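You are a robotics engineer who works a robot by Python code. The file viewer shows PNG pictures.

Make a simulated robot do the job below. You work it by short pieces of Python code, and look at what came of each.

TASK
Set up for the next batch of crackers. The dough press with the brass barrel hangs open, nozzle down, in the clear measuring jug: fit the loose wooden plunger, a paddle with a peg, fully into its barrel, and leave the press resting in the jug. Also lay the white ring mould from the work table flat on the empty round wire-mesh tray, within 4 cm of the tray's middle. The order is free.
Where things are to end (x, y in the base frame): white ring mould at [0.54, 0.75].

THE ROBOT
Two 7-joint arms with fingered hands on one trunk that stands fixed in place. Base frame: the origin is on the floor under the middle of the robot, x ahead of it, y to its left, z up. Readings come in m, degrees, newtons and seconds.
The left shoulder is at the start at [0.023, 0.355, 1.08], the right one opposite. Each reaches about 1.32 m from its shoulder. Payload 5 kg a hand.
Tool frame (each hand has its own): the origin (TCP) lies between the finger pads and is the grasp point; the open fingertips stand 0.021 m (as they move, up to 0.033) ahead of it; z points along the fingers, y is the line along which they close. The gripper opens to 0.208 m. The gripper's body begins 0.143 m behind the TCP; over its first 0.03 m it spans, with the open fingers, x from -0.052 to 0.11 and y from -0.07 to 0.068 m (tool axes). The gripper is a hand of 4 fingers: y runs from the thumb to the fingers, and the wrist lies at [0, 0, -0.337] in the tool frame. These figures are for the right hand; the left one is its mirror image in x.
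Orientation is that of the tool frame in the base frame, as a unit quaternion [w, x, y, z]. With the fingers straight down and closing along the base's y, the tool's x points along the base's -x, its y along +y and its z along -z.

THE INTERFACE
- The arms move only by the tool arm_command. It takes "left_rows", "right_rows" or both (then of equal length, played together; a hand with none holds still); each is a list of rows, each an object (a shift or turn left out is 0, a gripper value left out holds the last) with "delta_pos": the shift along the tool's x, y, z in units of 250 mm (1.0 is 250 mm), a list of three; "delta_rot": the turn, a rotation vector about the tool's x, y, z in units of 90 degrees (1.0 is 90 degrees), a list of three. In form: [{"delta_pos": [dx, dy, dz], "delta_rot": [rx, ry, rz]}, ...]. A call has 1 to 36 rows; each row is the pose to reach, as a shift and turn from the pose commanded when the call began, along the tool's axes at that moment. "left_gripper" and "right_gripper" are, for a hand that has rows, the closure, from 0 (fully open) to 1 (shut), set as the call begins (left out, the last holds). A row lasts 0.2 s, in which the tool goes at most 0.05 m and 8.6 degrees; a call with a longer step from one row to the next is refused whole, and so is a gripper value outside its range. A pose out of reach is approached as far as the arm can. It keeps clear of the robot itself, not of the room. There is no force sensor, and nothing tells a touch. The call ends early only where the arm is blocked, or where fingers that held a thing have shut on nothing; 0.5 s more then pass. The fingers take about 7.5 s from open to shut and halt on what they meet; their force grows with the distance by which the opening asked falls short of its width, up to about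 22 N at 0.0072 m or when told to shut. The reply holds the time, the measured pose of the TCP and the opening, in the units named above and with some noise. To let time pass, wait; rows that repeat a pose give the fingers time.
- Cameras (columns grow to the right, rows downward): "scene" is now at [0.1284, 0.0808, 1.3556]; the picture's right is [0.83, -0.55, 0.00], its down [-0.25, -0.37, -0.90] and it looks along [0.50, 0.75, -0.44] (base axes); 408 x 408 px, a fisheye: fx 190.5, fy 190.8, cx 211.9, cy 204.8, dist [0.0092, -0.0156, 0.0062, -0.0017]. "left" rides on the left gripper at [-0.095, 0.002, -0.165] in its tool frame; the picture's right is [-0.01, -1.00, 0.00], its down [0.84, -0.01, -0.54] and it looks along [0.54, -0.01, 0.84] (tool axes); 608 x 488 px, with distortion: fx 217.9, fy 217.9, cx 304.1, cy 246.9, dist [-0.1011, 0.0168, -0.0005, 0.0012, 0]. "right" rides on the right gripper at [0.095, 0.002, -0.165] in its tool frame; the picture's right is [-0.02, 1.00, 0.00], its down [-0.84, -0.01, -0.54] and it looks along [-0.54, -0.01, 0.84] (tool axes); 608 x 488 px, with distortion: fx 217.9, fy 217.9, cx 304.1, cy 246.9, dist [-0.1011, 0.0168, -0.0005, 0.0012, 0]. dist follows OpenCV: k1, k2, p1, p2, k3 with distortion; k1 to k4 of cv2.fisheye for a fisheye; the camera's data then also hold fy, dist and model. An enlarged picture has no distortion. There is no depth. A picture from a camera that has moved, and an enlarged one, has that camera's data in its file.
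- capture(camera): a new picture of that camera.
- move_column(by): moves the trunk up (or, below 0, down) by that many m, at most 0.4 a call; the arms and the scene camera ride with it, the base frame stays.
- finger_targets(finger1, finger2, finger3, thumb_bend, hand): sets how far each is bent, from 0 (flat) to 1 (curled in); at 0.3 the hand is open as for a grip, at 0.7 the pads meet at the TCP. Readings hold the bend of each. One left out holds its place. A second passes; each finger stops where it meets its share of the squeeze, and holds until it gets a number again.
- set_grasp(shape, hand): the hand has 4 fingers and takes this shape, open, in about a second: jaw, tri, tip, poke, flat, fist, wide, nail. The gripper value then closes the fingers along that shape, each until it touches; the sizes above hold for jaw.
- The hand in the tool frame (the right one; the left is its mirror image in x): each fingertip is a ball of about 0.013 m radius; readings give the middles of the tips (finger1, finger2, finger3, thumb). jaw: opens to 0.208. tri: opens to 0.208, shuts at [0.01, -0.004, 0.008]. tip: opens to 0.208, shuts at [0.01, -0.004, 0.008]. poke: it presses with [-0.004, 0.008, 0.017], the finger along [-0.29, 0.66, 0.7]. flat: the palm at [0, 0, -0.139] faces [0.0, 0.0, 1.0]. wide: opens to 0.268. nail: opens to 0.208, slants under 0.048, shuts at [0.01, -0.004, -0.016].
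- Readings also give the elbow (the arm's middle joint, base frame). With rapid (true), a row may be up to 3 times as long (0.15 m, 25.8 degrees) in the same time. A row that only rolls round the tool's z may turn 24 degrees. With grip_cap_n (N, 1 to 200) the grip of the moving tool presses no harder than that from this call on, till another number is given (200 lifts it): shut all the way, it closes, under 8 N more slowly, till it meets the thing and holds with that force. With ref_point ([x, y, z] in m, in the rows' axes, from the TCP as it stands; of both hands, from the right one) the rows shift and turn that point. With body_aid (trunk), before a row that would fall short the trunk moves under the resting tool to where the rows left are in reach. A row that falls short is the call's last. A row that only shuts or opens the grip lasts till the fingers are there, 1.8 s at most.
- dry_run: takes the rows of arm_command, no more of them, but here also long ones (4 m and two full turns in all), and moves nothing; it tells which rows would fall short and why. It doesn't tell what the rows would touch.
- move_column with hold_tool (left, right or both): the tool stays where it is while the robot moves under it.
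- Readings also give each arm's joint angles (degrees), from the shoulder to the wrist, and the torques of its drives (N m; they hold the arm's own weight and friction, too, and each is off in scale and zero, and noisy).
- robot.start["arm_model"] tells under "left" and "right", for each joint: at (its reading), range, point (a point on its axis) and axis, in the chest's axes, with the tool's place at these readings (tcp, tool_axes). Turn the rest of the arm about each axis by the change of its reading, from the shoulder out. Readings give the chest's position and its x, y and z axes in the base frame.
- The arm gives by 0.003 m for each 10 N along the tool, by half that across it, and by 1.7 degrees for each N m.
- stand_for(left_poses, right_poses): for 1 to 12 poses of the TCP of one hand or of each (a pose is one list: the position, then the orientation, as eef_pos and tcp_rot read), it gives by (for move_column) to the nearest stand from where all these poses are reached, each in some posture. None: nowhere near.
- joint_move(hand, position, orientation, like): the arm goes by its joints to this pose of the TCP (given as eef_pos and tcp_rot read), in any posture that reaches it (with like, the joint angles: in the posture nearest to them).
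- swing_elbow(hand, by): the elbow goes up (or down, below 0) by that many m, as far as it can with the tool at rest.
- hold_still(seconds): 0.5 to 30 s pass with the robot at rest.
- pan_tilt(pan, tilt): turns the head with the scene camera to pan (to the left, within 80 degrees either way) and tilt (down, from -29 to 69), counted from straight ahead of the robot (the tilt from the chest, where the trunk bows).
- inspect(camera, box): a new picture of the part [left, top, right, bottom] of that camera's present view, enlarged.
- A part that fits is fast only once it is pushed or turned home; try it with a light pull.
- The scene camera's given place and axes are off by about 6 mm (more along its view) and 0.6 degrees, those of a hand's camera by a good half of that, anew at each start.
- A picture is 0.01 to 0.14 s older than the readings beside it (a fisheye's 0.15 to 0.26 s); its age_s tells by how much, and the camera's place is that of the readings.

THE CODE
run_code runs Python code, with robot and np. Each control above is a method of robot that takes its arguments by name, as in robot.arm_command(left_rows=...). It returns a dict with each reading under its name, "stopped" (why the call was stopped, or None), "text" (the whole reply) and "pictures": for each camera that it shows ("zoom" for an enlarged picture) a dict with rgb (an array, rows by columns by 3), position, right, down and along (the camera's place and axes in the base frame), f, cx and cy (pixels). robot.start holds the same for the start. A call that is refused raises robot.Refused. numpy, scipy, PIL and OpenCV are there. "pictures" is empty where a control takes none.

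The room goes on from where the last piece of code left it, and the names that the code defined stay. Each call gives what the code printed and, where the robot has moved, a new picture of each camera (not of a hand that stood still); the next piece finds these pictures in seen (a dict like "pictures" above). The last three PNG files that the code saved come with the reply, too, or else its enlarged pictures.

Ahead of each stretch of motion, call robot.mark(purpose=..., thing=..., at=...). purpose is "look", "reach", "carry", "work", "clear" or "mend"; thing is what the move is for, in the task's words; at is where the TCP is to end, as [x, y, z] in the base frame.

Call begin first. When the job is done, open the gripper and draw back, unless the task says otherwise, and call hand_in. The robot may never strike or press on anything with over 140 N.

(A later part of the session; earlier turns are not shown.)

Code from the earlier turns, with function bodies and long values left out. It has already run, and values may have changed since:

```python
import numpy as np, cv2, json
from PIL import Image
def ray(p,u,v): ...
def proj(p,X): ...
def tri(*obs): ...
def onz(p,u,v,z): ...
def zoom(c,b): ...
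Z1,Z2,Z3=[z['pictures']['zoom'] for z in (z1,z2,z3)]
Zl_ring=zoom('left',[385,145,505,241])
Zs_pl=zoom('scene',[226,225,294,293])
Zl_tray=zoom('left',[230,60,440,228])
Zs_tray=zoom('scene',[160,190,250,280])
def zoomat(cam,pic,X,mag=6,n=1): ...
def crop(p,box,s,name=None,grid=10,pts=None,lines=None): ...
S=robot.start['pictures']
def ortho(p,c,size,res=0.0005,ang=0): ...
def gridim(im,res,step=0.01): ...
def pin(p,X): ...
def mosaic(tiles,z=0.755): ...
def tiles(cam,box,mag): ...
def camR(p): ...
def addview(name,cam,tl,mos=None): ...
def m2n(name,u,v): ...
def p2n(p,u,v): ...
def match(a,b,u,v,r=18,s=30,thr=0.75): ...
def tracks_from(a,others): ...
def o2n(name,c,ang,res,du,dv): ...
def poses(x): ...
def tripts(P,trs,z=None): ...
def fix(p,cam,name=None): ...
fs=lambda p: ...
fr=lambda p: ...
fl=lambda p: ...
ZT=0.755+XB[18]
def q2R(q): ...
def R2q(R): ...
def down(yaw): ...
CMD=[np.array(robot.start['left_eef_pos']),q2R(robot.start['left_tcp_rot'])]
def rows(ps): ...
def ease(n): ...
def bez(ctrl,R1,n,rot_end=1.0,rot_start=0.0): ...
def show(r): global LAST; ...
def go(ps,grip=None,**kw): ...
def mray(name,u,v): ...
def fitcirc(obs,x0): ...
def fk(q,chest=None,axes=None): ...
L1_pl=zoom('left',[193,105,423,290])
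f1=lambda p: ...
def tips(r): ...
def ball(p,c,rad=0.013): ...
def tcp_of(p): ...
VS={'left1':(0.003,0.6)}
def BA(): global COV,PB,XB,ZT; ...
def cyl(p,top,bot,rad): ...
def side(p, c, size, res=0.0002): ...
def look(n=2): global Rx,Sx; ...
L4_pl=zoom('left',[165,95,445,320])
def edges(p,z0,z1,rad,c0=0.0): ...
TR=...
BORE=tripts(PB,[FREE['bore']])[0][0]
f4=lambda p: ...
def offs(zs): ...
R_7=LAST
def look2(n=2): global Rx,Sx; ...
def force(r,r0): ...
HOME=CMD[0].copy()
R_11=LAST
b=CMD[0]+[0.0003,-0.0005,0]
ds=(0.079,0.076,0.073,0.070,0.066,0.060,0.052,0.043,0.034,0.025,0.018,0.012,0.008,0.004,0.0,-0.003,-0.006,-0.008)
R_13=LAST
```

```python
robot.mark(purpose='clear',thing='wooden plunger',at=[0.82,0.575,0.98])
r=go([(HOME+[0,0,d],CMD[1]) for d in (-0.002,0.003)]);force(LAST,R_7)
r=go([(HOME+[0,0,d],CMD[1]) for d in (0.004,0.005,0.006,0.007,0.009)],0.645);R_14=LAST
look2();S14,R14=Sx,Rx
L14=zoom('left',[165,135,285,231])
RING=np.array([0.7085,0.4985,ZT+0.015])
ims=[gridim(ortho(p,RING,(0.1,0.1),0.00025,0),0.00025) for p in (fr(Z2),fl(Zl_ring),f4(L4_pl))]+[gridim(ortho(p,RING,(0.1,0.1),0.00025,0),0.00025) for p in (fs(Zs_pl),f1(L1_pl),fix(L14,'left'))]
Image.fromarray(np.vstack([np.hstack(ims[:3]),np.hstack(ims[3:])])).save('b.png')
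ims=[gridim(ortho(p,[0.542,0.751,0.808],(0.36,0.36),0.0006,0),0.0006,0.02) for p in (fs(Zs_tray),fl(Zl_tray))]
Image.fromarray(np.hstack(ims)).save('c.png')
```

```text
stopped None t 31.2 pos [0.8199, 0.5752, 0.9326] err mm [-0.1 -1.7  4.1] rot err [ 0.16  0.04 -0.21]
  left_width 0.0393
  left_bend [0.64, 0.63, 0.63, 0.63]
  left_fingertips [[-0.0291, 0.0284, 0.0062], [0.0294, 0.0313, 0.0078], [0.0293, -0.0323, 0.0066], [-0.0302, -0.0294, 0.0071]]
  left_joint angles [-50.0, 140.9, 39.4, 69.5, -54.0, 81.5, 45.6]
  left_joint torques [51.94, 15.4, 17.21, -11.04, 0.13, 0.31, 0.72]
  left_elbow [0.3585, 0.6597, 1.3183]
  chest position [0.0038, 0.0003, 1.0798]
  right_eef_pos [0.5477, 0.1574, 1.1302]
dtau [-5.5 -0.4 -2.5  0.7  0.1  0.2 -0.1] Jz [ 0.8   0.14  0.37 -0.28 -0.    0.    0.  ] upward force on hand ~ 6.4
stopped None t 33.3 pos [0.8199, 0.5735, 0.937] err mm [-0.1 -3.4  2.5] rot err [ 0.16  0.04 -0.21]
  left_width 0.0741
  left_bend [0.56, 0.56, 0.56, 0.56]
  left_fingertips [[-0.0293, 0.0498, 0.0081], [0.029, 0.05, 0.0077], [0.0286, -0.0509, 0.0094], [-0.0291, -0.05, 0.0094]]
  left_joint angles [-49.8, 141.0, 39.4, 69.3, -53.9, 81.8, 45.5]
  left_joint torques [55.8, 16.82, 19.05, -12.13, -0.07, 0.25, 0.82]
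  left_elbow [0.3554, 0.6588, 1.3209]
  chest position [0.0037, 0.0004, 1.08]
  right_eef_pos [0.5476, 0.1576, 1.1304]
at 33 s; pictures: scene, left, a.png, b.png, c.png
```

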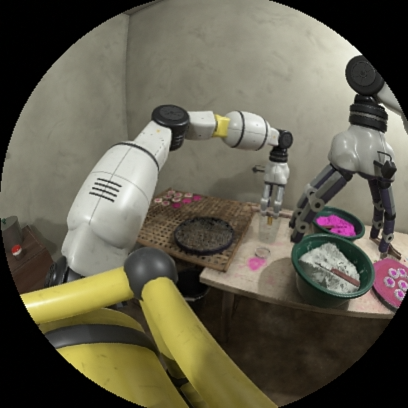

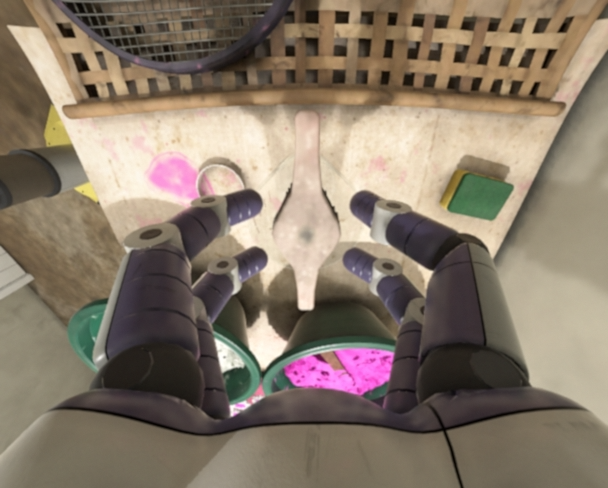

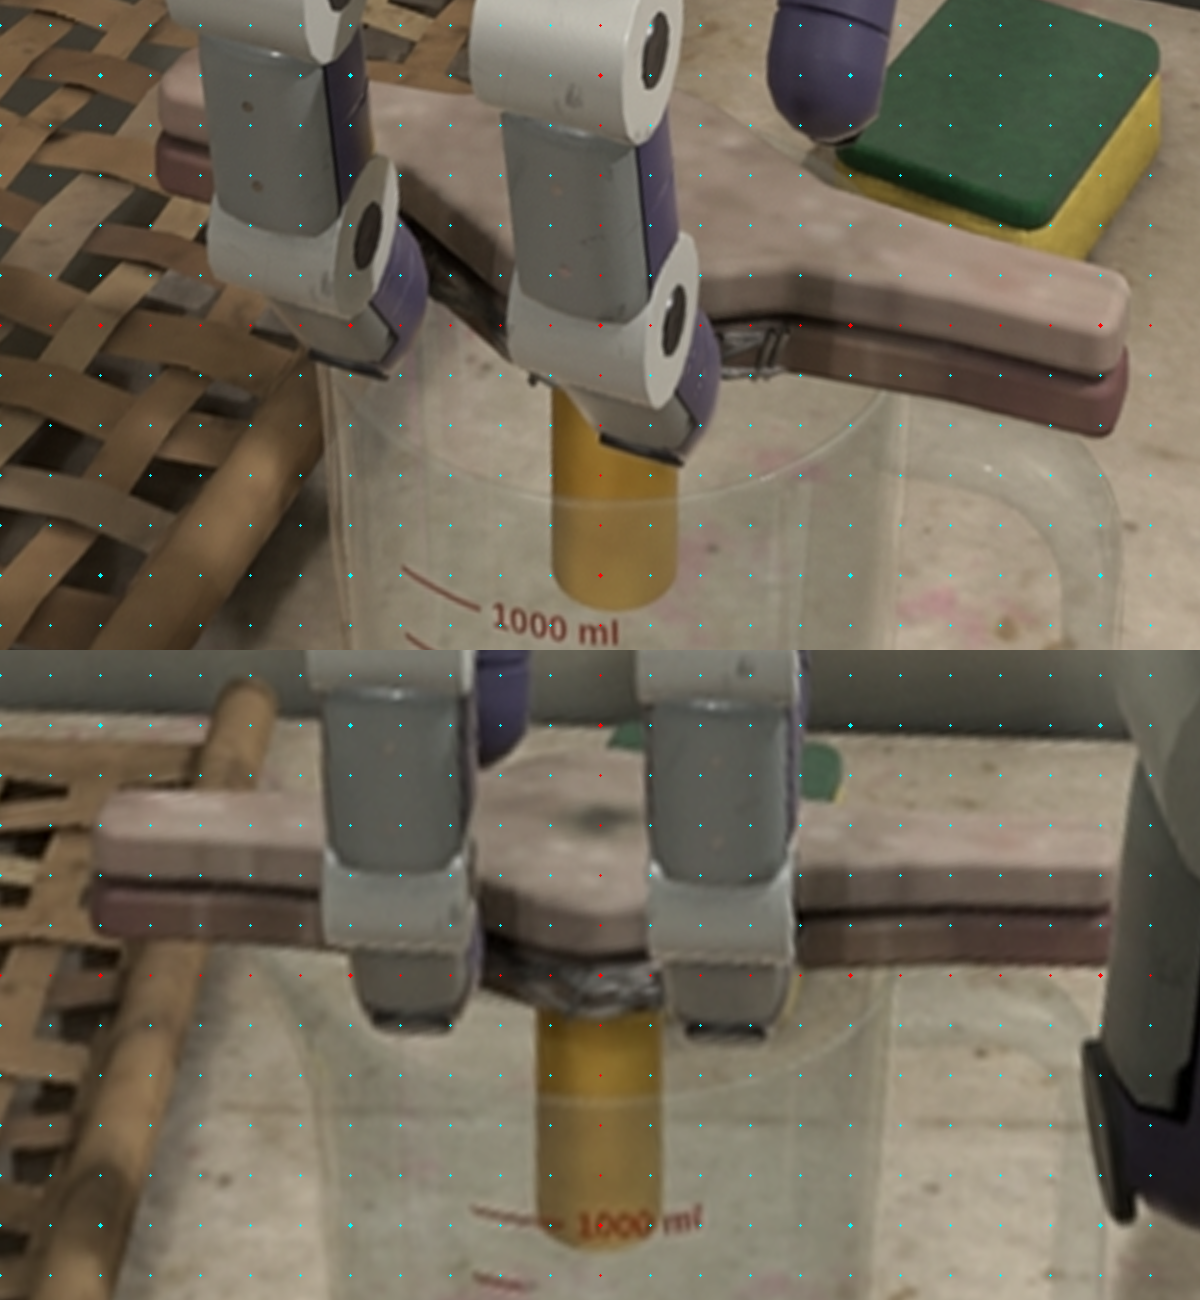

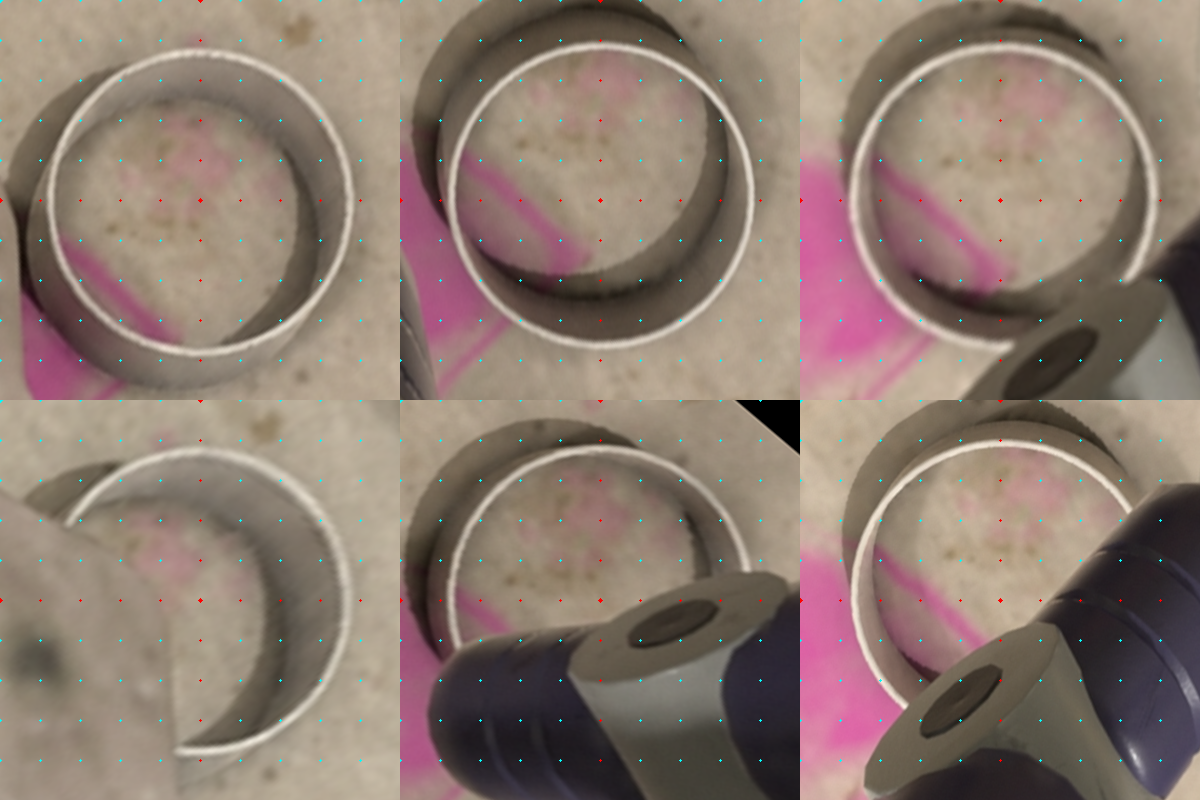

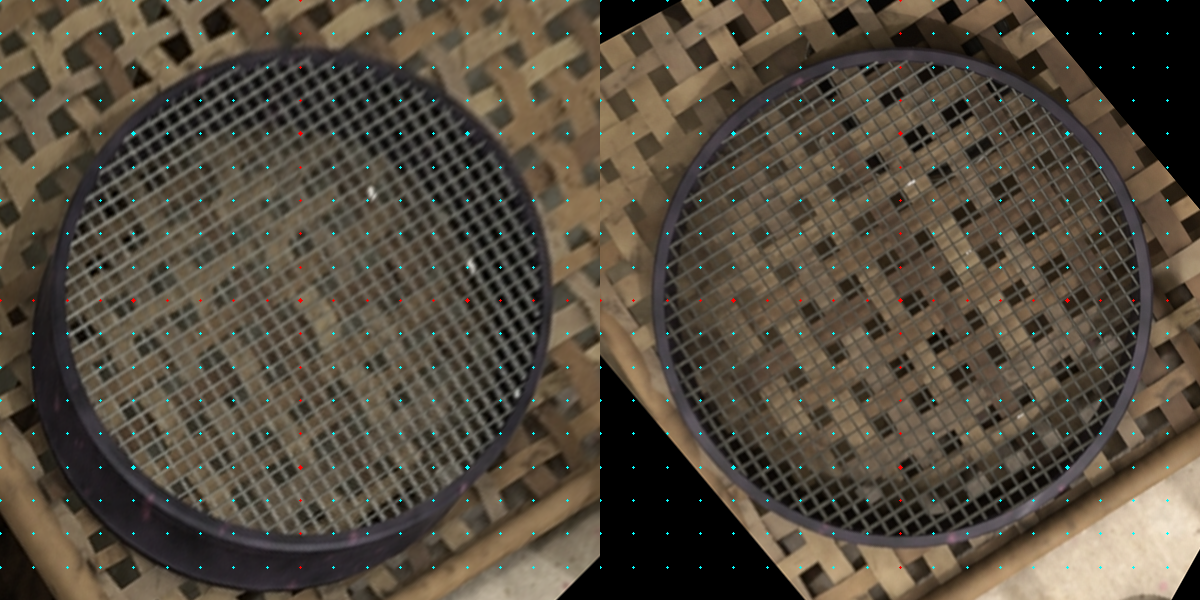

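```python
from scipy.interpolate import PchipInterpolator as Pch
def path(keys):
    # keys: (row, x, y, z, yaw); starts from the commanded pose
    x=CMD[1].as_matrix()[:,0];k=np.array([[0,*CMD[0],np.degrees(np.arctan2(x[1],x[0]))]]+[list(q) for q in keys],float)
    k=np.vstack([k[0]-[1,0,0,0,0],k,k[-1]+[1,0,0,0,0]]);f=Pch(k[:,0],k[:,1:])
    return [(v[:3],down(v[3])) for v in f(np.arange(1,int(k[-2,0])+1))]
RG=np.array([0.709,0.499]);YR=32
c=CMD[0]
ps=path([(2,c[0],c[1],0.955,-58.2),(5,0.812,0.571,0.99,-48),(11,0.735,0.518,0.985,-2),(16,0.705,0.497,0.93,29),(19,0.706,0.498,0.88,YR),(24,RG[0],RG[1]+0.001,0.81,YR)])
hp=np.array([[x,s*y,z] for x in np.linspace(-.047,.047,7) for s in (-1,1) for (y,z) in [(.037,.009),(.05,.022),(.075,.01),(.09,-.01),(.10,-.04),(.105,-.06),(.10,-.1),(.08,-.14),(.05,-.02),(.06,-.05),(.06,-.1)]]+[[x,y,-.139] for x in (-.11,-.056,0,.056) for y in (-.07,0,.07)])
ax=np.array([np.cos(np.radians(-57.5)),np.sin(np.radians(-57.5))])
def clear(p,R):
    P=p+R.apply(hp)
    cy=lambda c,r,z:np.hypot(np.clip(np.linalg.norm(P[:,:2]-c,axis=1)-r,0,None),np.clip(P[:,2]-z,0,None)).min()
    d=P[:,:2]-BORE[:2];u=abs(d@ax);v=abs(d@[-ax[1],ax[0]])
    pr=np.sqrt(np.clip(u-.102,0,None)**2+np.clip(v-.033,0,None)**2+np.clip(P[:,2]-.927,0,None)**2).min()
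    return np.round([cy(BORE[:2],.06,.906),pr,cy([.763,.178],.187,.902)],3)
for p,R in ps: print(p.round(3),clear(p,R))
print(clear(np.array([*RG,0.78]),down(YR)))
print(robot.dry_run(left_rows=rows(ps))['text'])
```

```text
[0.82  0.577 0.942] [0.014 0.006 0.134]
[0.82  0.577 0.955] [0.027 0.016 0.14 ]
[0.819 0.576 0.969] [0.041 0.026 0.143]
[0.816 0.574 0.983] [0.055 0.036 0.145]
[0.812 0.571 0.99 ] [0.062 0.041 0.145]
[0.805 0.566 0.99 ] [0.062 0.041 0.139]
[0.792 0.557 0.989] [0.061 0.04  0.13 ]
[0.776 0.546 0.989] [0.061 0.04  0.121]
[0.76  0.535 0.988] [0.06  0.039 0.114]
[0.746 0.525 0.986] [0.058 0.037 0.109]
[0.735 0.518 0.985] [0.057 0.036 0.106]
[0.727 0.512 0.98 ] [0.052 0.034 0.101]
[0.719 0.507 0.971] [0.044 0.035 0.09 ]
[0.712 0.502 0.958] [0.037 0.041 0.076]
[0.707 0.498 0.944] [0.037 0.048 0.063]
[0.705 0.497 0.93 ] [0.038 0.054 0.053]
[0.705 0.497 0.914] [0.035 0.055 0.043]
[0.706 0.498 0.897] [0.036 0.056 0.037]
[0.706 0.498 0.88 ] [0.036 0.056 0.033]
[0.707 0.498 0.863] [0.035 0.055 0.028]
[0.707 0.499 0.844] [0.034 0.054 0.024]
[0.708 0.499 0.827] [0.033 0.053 0.024]
[0.709 0.5   0.815] [0.033 0.051 0.024]
[0.709 0.5   0.81 ] [0.032 0.049 0.025]
[0.022 0.044 0.024]
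every row is in reach
left fingertips at the last pose, as now bent (base frame): [[0.71, 0.441, 0.803], [0.759, 0.471, 0.803], [0.706, 0.556, 0.802], [0.657, 0.526, 0.802]]
at 33 s; pictures: scene
```

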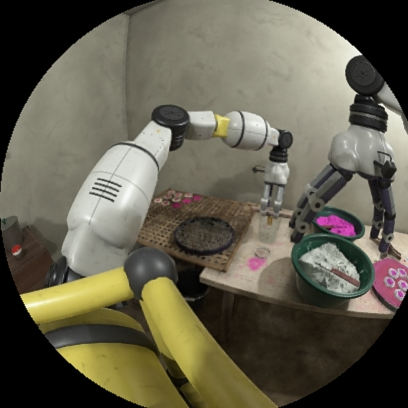

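```python
ps=path([(2,c[0],c[1],0.955,-58.2),(5,0.812,0.571,0.99,-48),(11,0.735,0.518,0.985,-4.5),(16,0.705,0.497,0.93,27),(19,0.706,0.498,0.88,YR),(24,RG[0],RG[1]+0.001,0.81,YR)])
print(max(np.degrees((a[1].inv()*b[1]).magnitude()) for a,b in zip(ps,ps[1:])))
robot.mark(purpose='reach',thing='white ring mould',at=[RG[0],RG[1],0.78])
r=go(ps);R_15=LAST
L15=zoom('left',[165,95,445,320]);VS['left15']=(0.0015,0.3)
addview('left15','left',[L15])
TR+= tracks_from('left15',['scene0','right0','left0','left1','left4'])
print(sum('left15' in t for t in TR));BA()
p=fix(L15,'left','left15')
_=crop(p,[0,0,608,480],2,'a.png',40,lines=[ball(p,c_) for c_ in tips(LAST)])
Image.fromarray(gridim(ortho(p,[*RG,ZT+0.014],(0.12,0.12),0.0002,0),0.0002)).save('b.png')
```

```text
8.178030984147364
stopped None t 38.6 pos [0.7069, 0.4984, 0.8105] err mm [-2.1 -1.6  0.5] rot err [-0.03  0.11 -0.09]
  left_width 0.0741
  left_bend [0.56, 0.56, 0.56, 0.56]
  left_fingertips [[-0.0293, 0.0498, 0.0081], [0.029, 0.05, 0.0077], [0.0286, -0.0509, 0.0094], [-0.0291, -0.05, 0.0094]]
  left_joint angles [-45.1, 135.9, 32.4, 97.3, -60.2, 66.2, 152.8]
  left_joint torques [47.51, 15.99, 20.86, -9.44, 0.18, 0.3, 0.77]
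  left_elbow [0.3178, 0.6981, 1.3238]
  chest position [0.0031, 0.0002, 1.0805]
  right_eef_pos [0.5477, 0.1576, 1.1303]
33
scene [3.4 8.4 6. ] [ 0.11  0.57 -0.01]
left [-1.6 -2.5 -3.2] [0.08 0.02 0.19]
right [-1.4 -1.9 -1.8] [-0.04  0.05 -0.26]
scene0 [0.03 0.08 0.06] [ 0.    0.02 -0.  ]
right0 [-0.06 -0.08 -0.07] [-0.    0.   -0.03]
left0 [-0.   -0.27  0.32] [ 0.04 -0.06 -0.02]
left1 [ 0.98 -0.7   2.2 ] [-0.06 -0.02 -0.05]
left3 [-0.19  0.08 -0.29] [-0.03  0.05 -0.  ]
left4 [ 0.15  0.13 -0.28] [0.01 0.01 0.04]
left15 [-0.57 -0.26  1.17] [-0.17 -0.02 -0.02]
table z 0.7574 +- 0.0015 median res 0.00010608925645419992
bore [0.8201 0.5736 0.9146]
[-0.03  0.02 -0.1   0.17 -0.2   0.1 ]
at 39 s; pictures: scene, left, a.png, b.png
```

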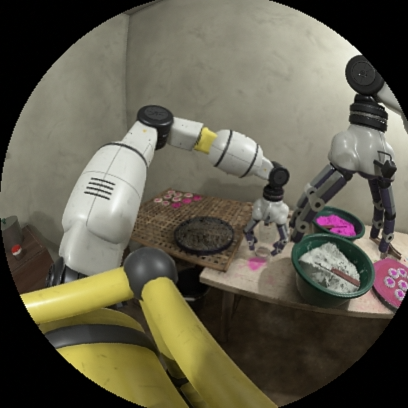

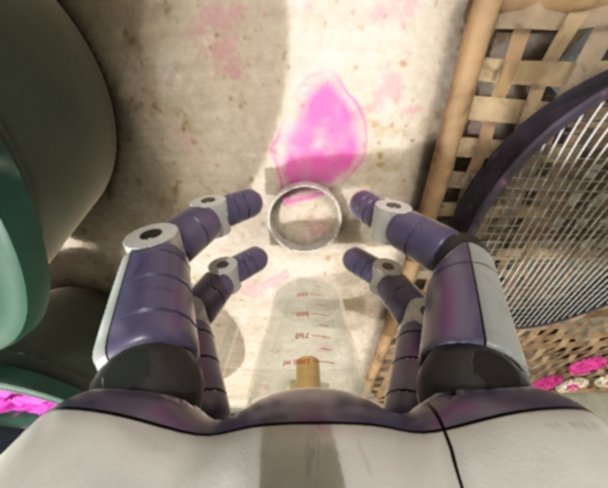

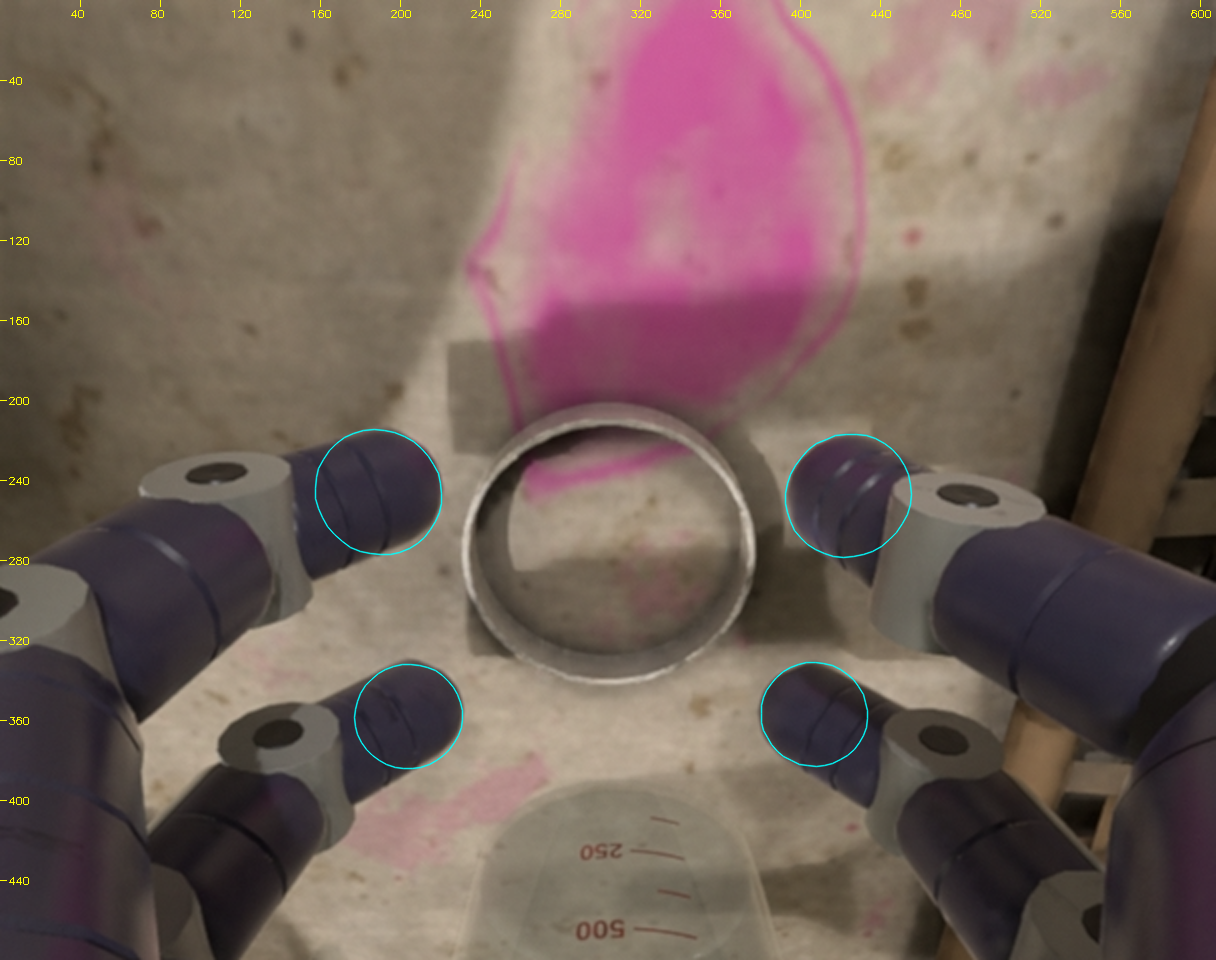

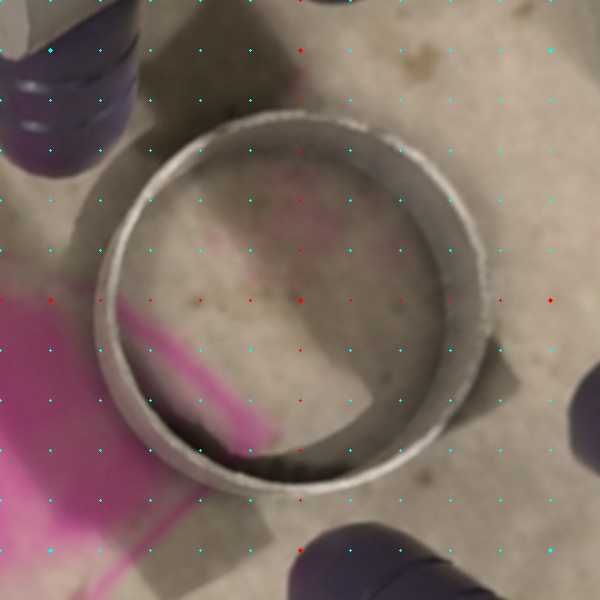

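```python
b=CMD[0]+[0.001,0.0002,0]
r=go([(b-[0,0,d],CMD[1]) for d in (0.005,0.013,0.021,0.027,0.030)],0.675);R_16=LAST
force(R_16,R_15)
L16=zoom('left',[215,160,405,312]);p=fix(L16,'left')
_=crop(p,[0,0,608,480],2,'a.png',40,lines=[ball(p,c_) for c_ in tips(LAST)]+cyl(p,[*RG,ZT+0.014],[*RG,ZT],0.038))
S16=fix(zoomat('scene',S['scene'],[*RG,0.77],mag=7,n=2),'scene')
_=crop(S16,[50,100,330,280],4,'b.png',20)
```

```text
stopped None t 39.9 pos [0.7088, 0.4987, 0.7826] err mm [-1.2 -1.5  2.6] rot err [-0.22 -0.06 -0.06]
  left_width 0.0684
  left_bend [0.57, 0.57, 0.57, 0.57]
  left_fingertips [[-0.0284, 0.0459, 0.0076], [0.0285, 0.0463, 0.0081], [0.0289, -0.0464, 0.0074], [-0.0295, -0.0477, 0.0078]]
  left_joint angles [-46.9, 136.1, 31.5, 97.4, -60.9, 63.5, 152.9]
  left_joint torques [45.76, 15.0, 18.09, -8.0, -0.17, 0.32, 0.83]
  left_elbow [0.3265, 0.6938, 1.312]
  chest position [0.003, 0.0002, 1.0806]
  right_eef_pos [0.5475, 0.1576, 1.1303]
dtau [-1.8 -1.  -2.8  1.4 -0.4  0.   0.1] Jz [ 0.69  0.1   0.4  -0.22  0.   -0.    0.  ] upward force on hand ~ 3.9
at 40 s; pictures: scene, left, a.png, b.png
```

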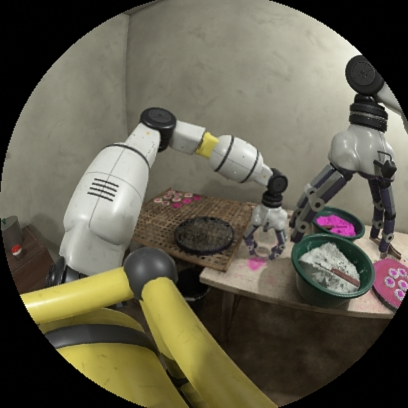

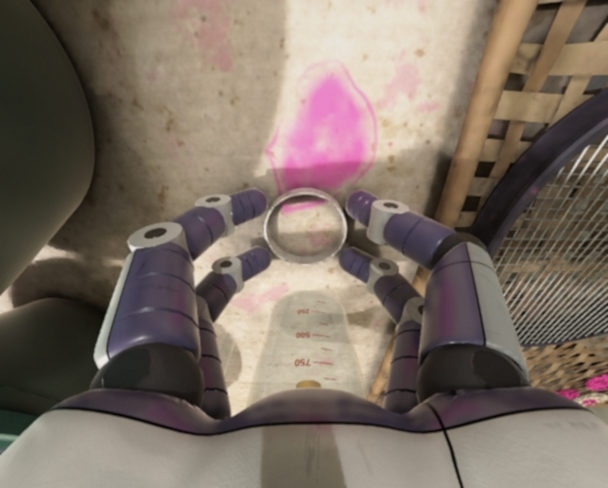

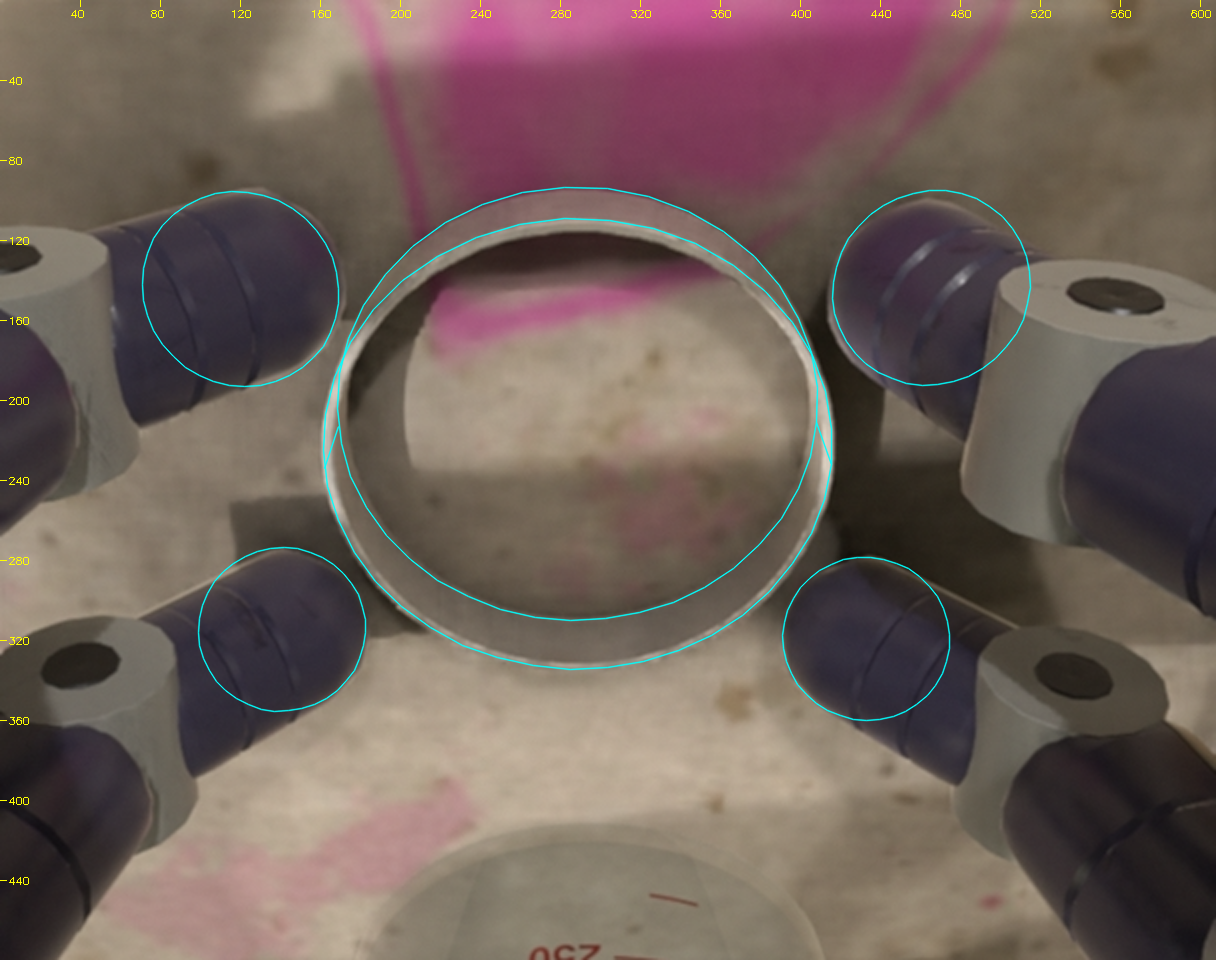

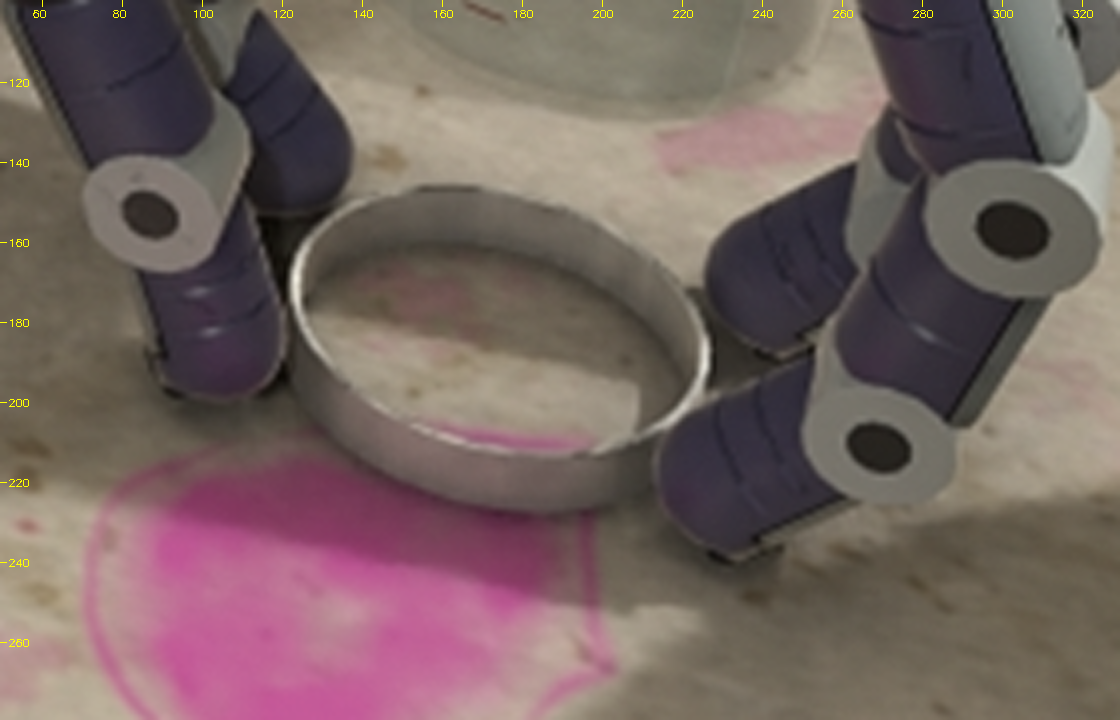

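```python
r=go([(CMD[0],CMD[1])],1.0,grip_cap_n=10);R_17=LAST
force(R_17,R_15)
L17=zoom('left',[215,160,405,312]);p=fix(L17,'left')
_=crop(p,[0,0,608,480],2,'a.png',40,lines=cyl(p,[*RG,ZT+0.014],[*RG,ZT],0.038))
S17=fix(zoomat('scene',S['scene'],[*RG,0.77],mag=7,n=2),'scene')
_=crop(S17,[50,100,330,280],4,'b.png',20)
```

```text
stopped None t 41.4 pos [0.7089, 0.499, 0.7822] err mm [-1.1 -1.2  2.2] rot err [-0.14  0.08 -0.2 ]
  left_width 0.0545
  left_bend [0.6, 0.6, 0.6, 0.59]
  left_fingertips [[-0.0289, 0.0389, 0.0088], [0.0297, 0.0381, 0.0089], [0.0298, -0.0389, 0.008], [-0.0299, -0.0394, 0.0077]]
  left_joint angles [-47.0, 136.3, 31.5, 97.3, -60.9, 63.6, 153.0]
  left_joint torques [44.82, 15.59, 18.5, -7.65, 0.33, 0.54, 0.72]
  left_elbow [0.3283, 0.6933, 1.3126]
  chest position [0.0031, 0.0001, 1.0805]
  right_eef_pos [0.5476, 0.1575, 1.1303]
dtau [-2.7 -0.4 -2.4  1.8  0.2  0.2 -0.1] Jz [ 0.69  0.1   0.4  -0.22  0.    0.   -0.  ] upward force on hand ~ 4.7
at 41 s; pictures: scene, left, a.png, b.png
```

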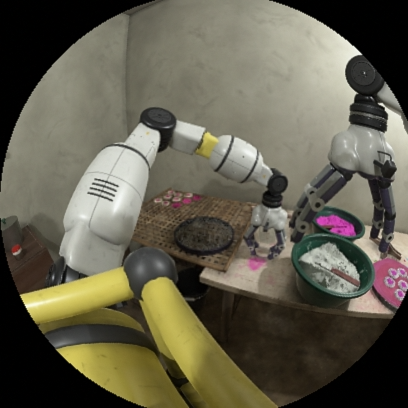

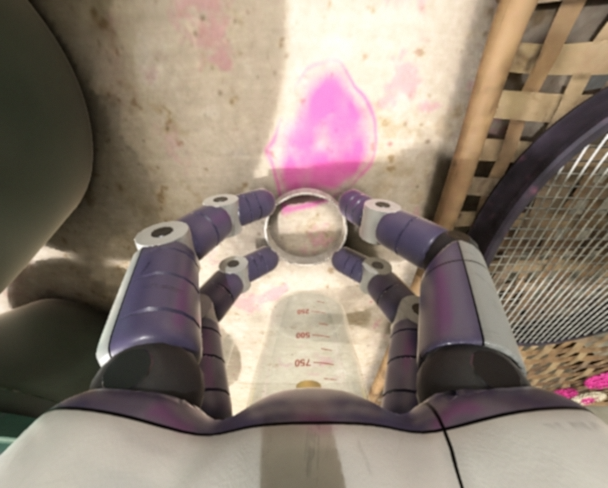

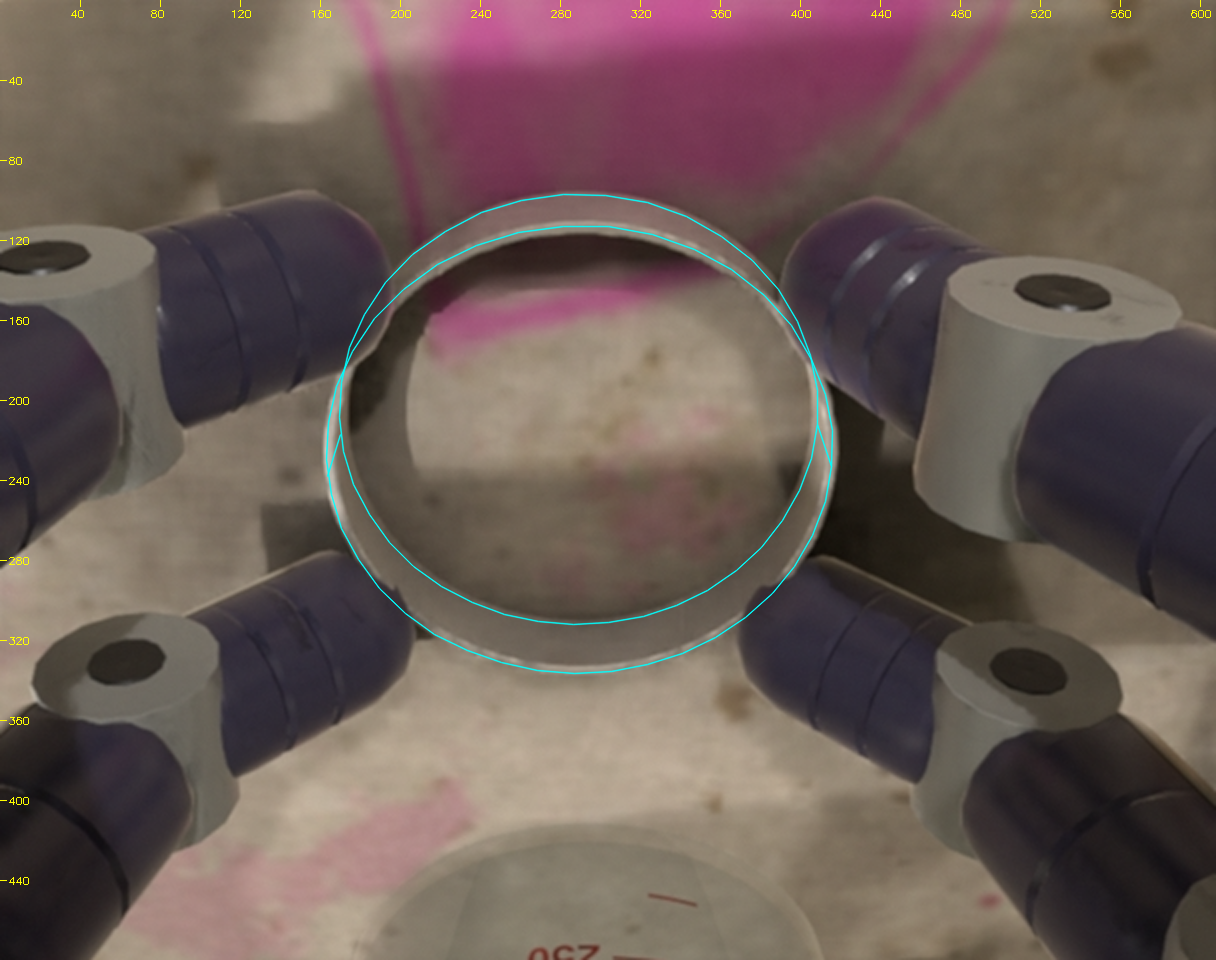

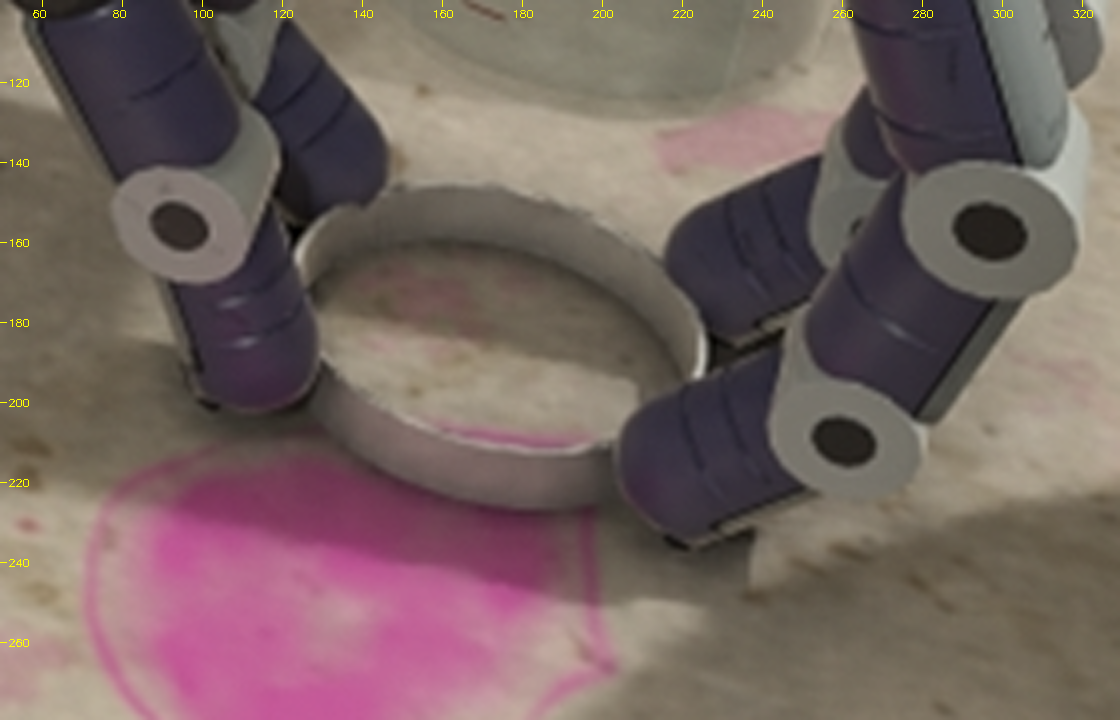

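```python
TRAY=np.array([0.542,0.751])
robot.mark(purpose='carry',thing='white ring mould',at=[TRAY[0],TRAY[1],0.832])
b=CMD[0].copy();PICK=b.copy()
r=go([(b+[0,0,d],CMD[1]) for d in (0.004,0.010,0.018,0.026)]);R_18=LAST
L18=zoom('left',[215,160,405,312])
_=crop(L18,[0,0,608,480],2,'a.png',40,lines=cyl(fix(L17,'left'),[*RG,ZT+0.014],[*RG,ZT],0.038))
S18=fix(zoomat('scene',S['scene'],[*RG,0.77],mag=7,n=2),'scene')
_=crop(S18,[50,80,330,260],4,'b.png',20)
# mesh height from two left-camera views of the tray
L18t=zoom('left',[440,130,608,265])
ims=[]
for z in (0.804,0.808):
    ims.append(np.hstack([gridim(ortho(p,[0.60,0.66,z],(0.12,0.12),0.0003,0),0.0003,0.02) for p in (fs(Zs_tray),fl(Zl_tray),fix(L18t,'left'))]))
Image.fromarray(np.vstack(ims)).save('c.png')
```

```text
stopped None t 42.6 pos [0.7089, 0.4991, 0.8082] err mm [-1.1 -1.1  2.2] rot err [-0.11 -0.03 -0.2 ]
  left_width 0.0555
  left_bend [0.6, 0.6, 0.6, 0.59]
  left_fingertips [[-0.0289, 0.0389, 0.0088], [0.0297, 0.0381, 0.0089], [0.0298, -0.0389, 0.008], [-0.0297, -0.0397, 0.0076]]
  left_joint angles [-45.5, 135.9, 32.4, 97.2, -60.4, 65.8, 152.7]
  left_joint torques [46.8, 17.03, 20.55, -9.37, 0.3, 0.5, 0.71]
  left_elbow [0.3191, 0.6947, 1.3206]
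  chest position [0.0029, 0.0005, 1.0806]
  right_eef_pos [0.5475, 0.1577, 1.1304]
at 43 s; pictures: scene, left, a.png, b.png, c.png
```

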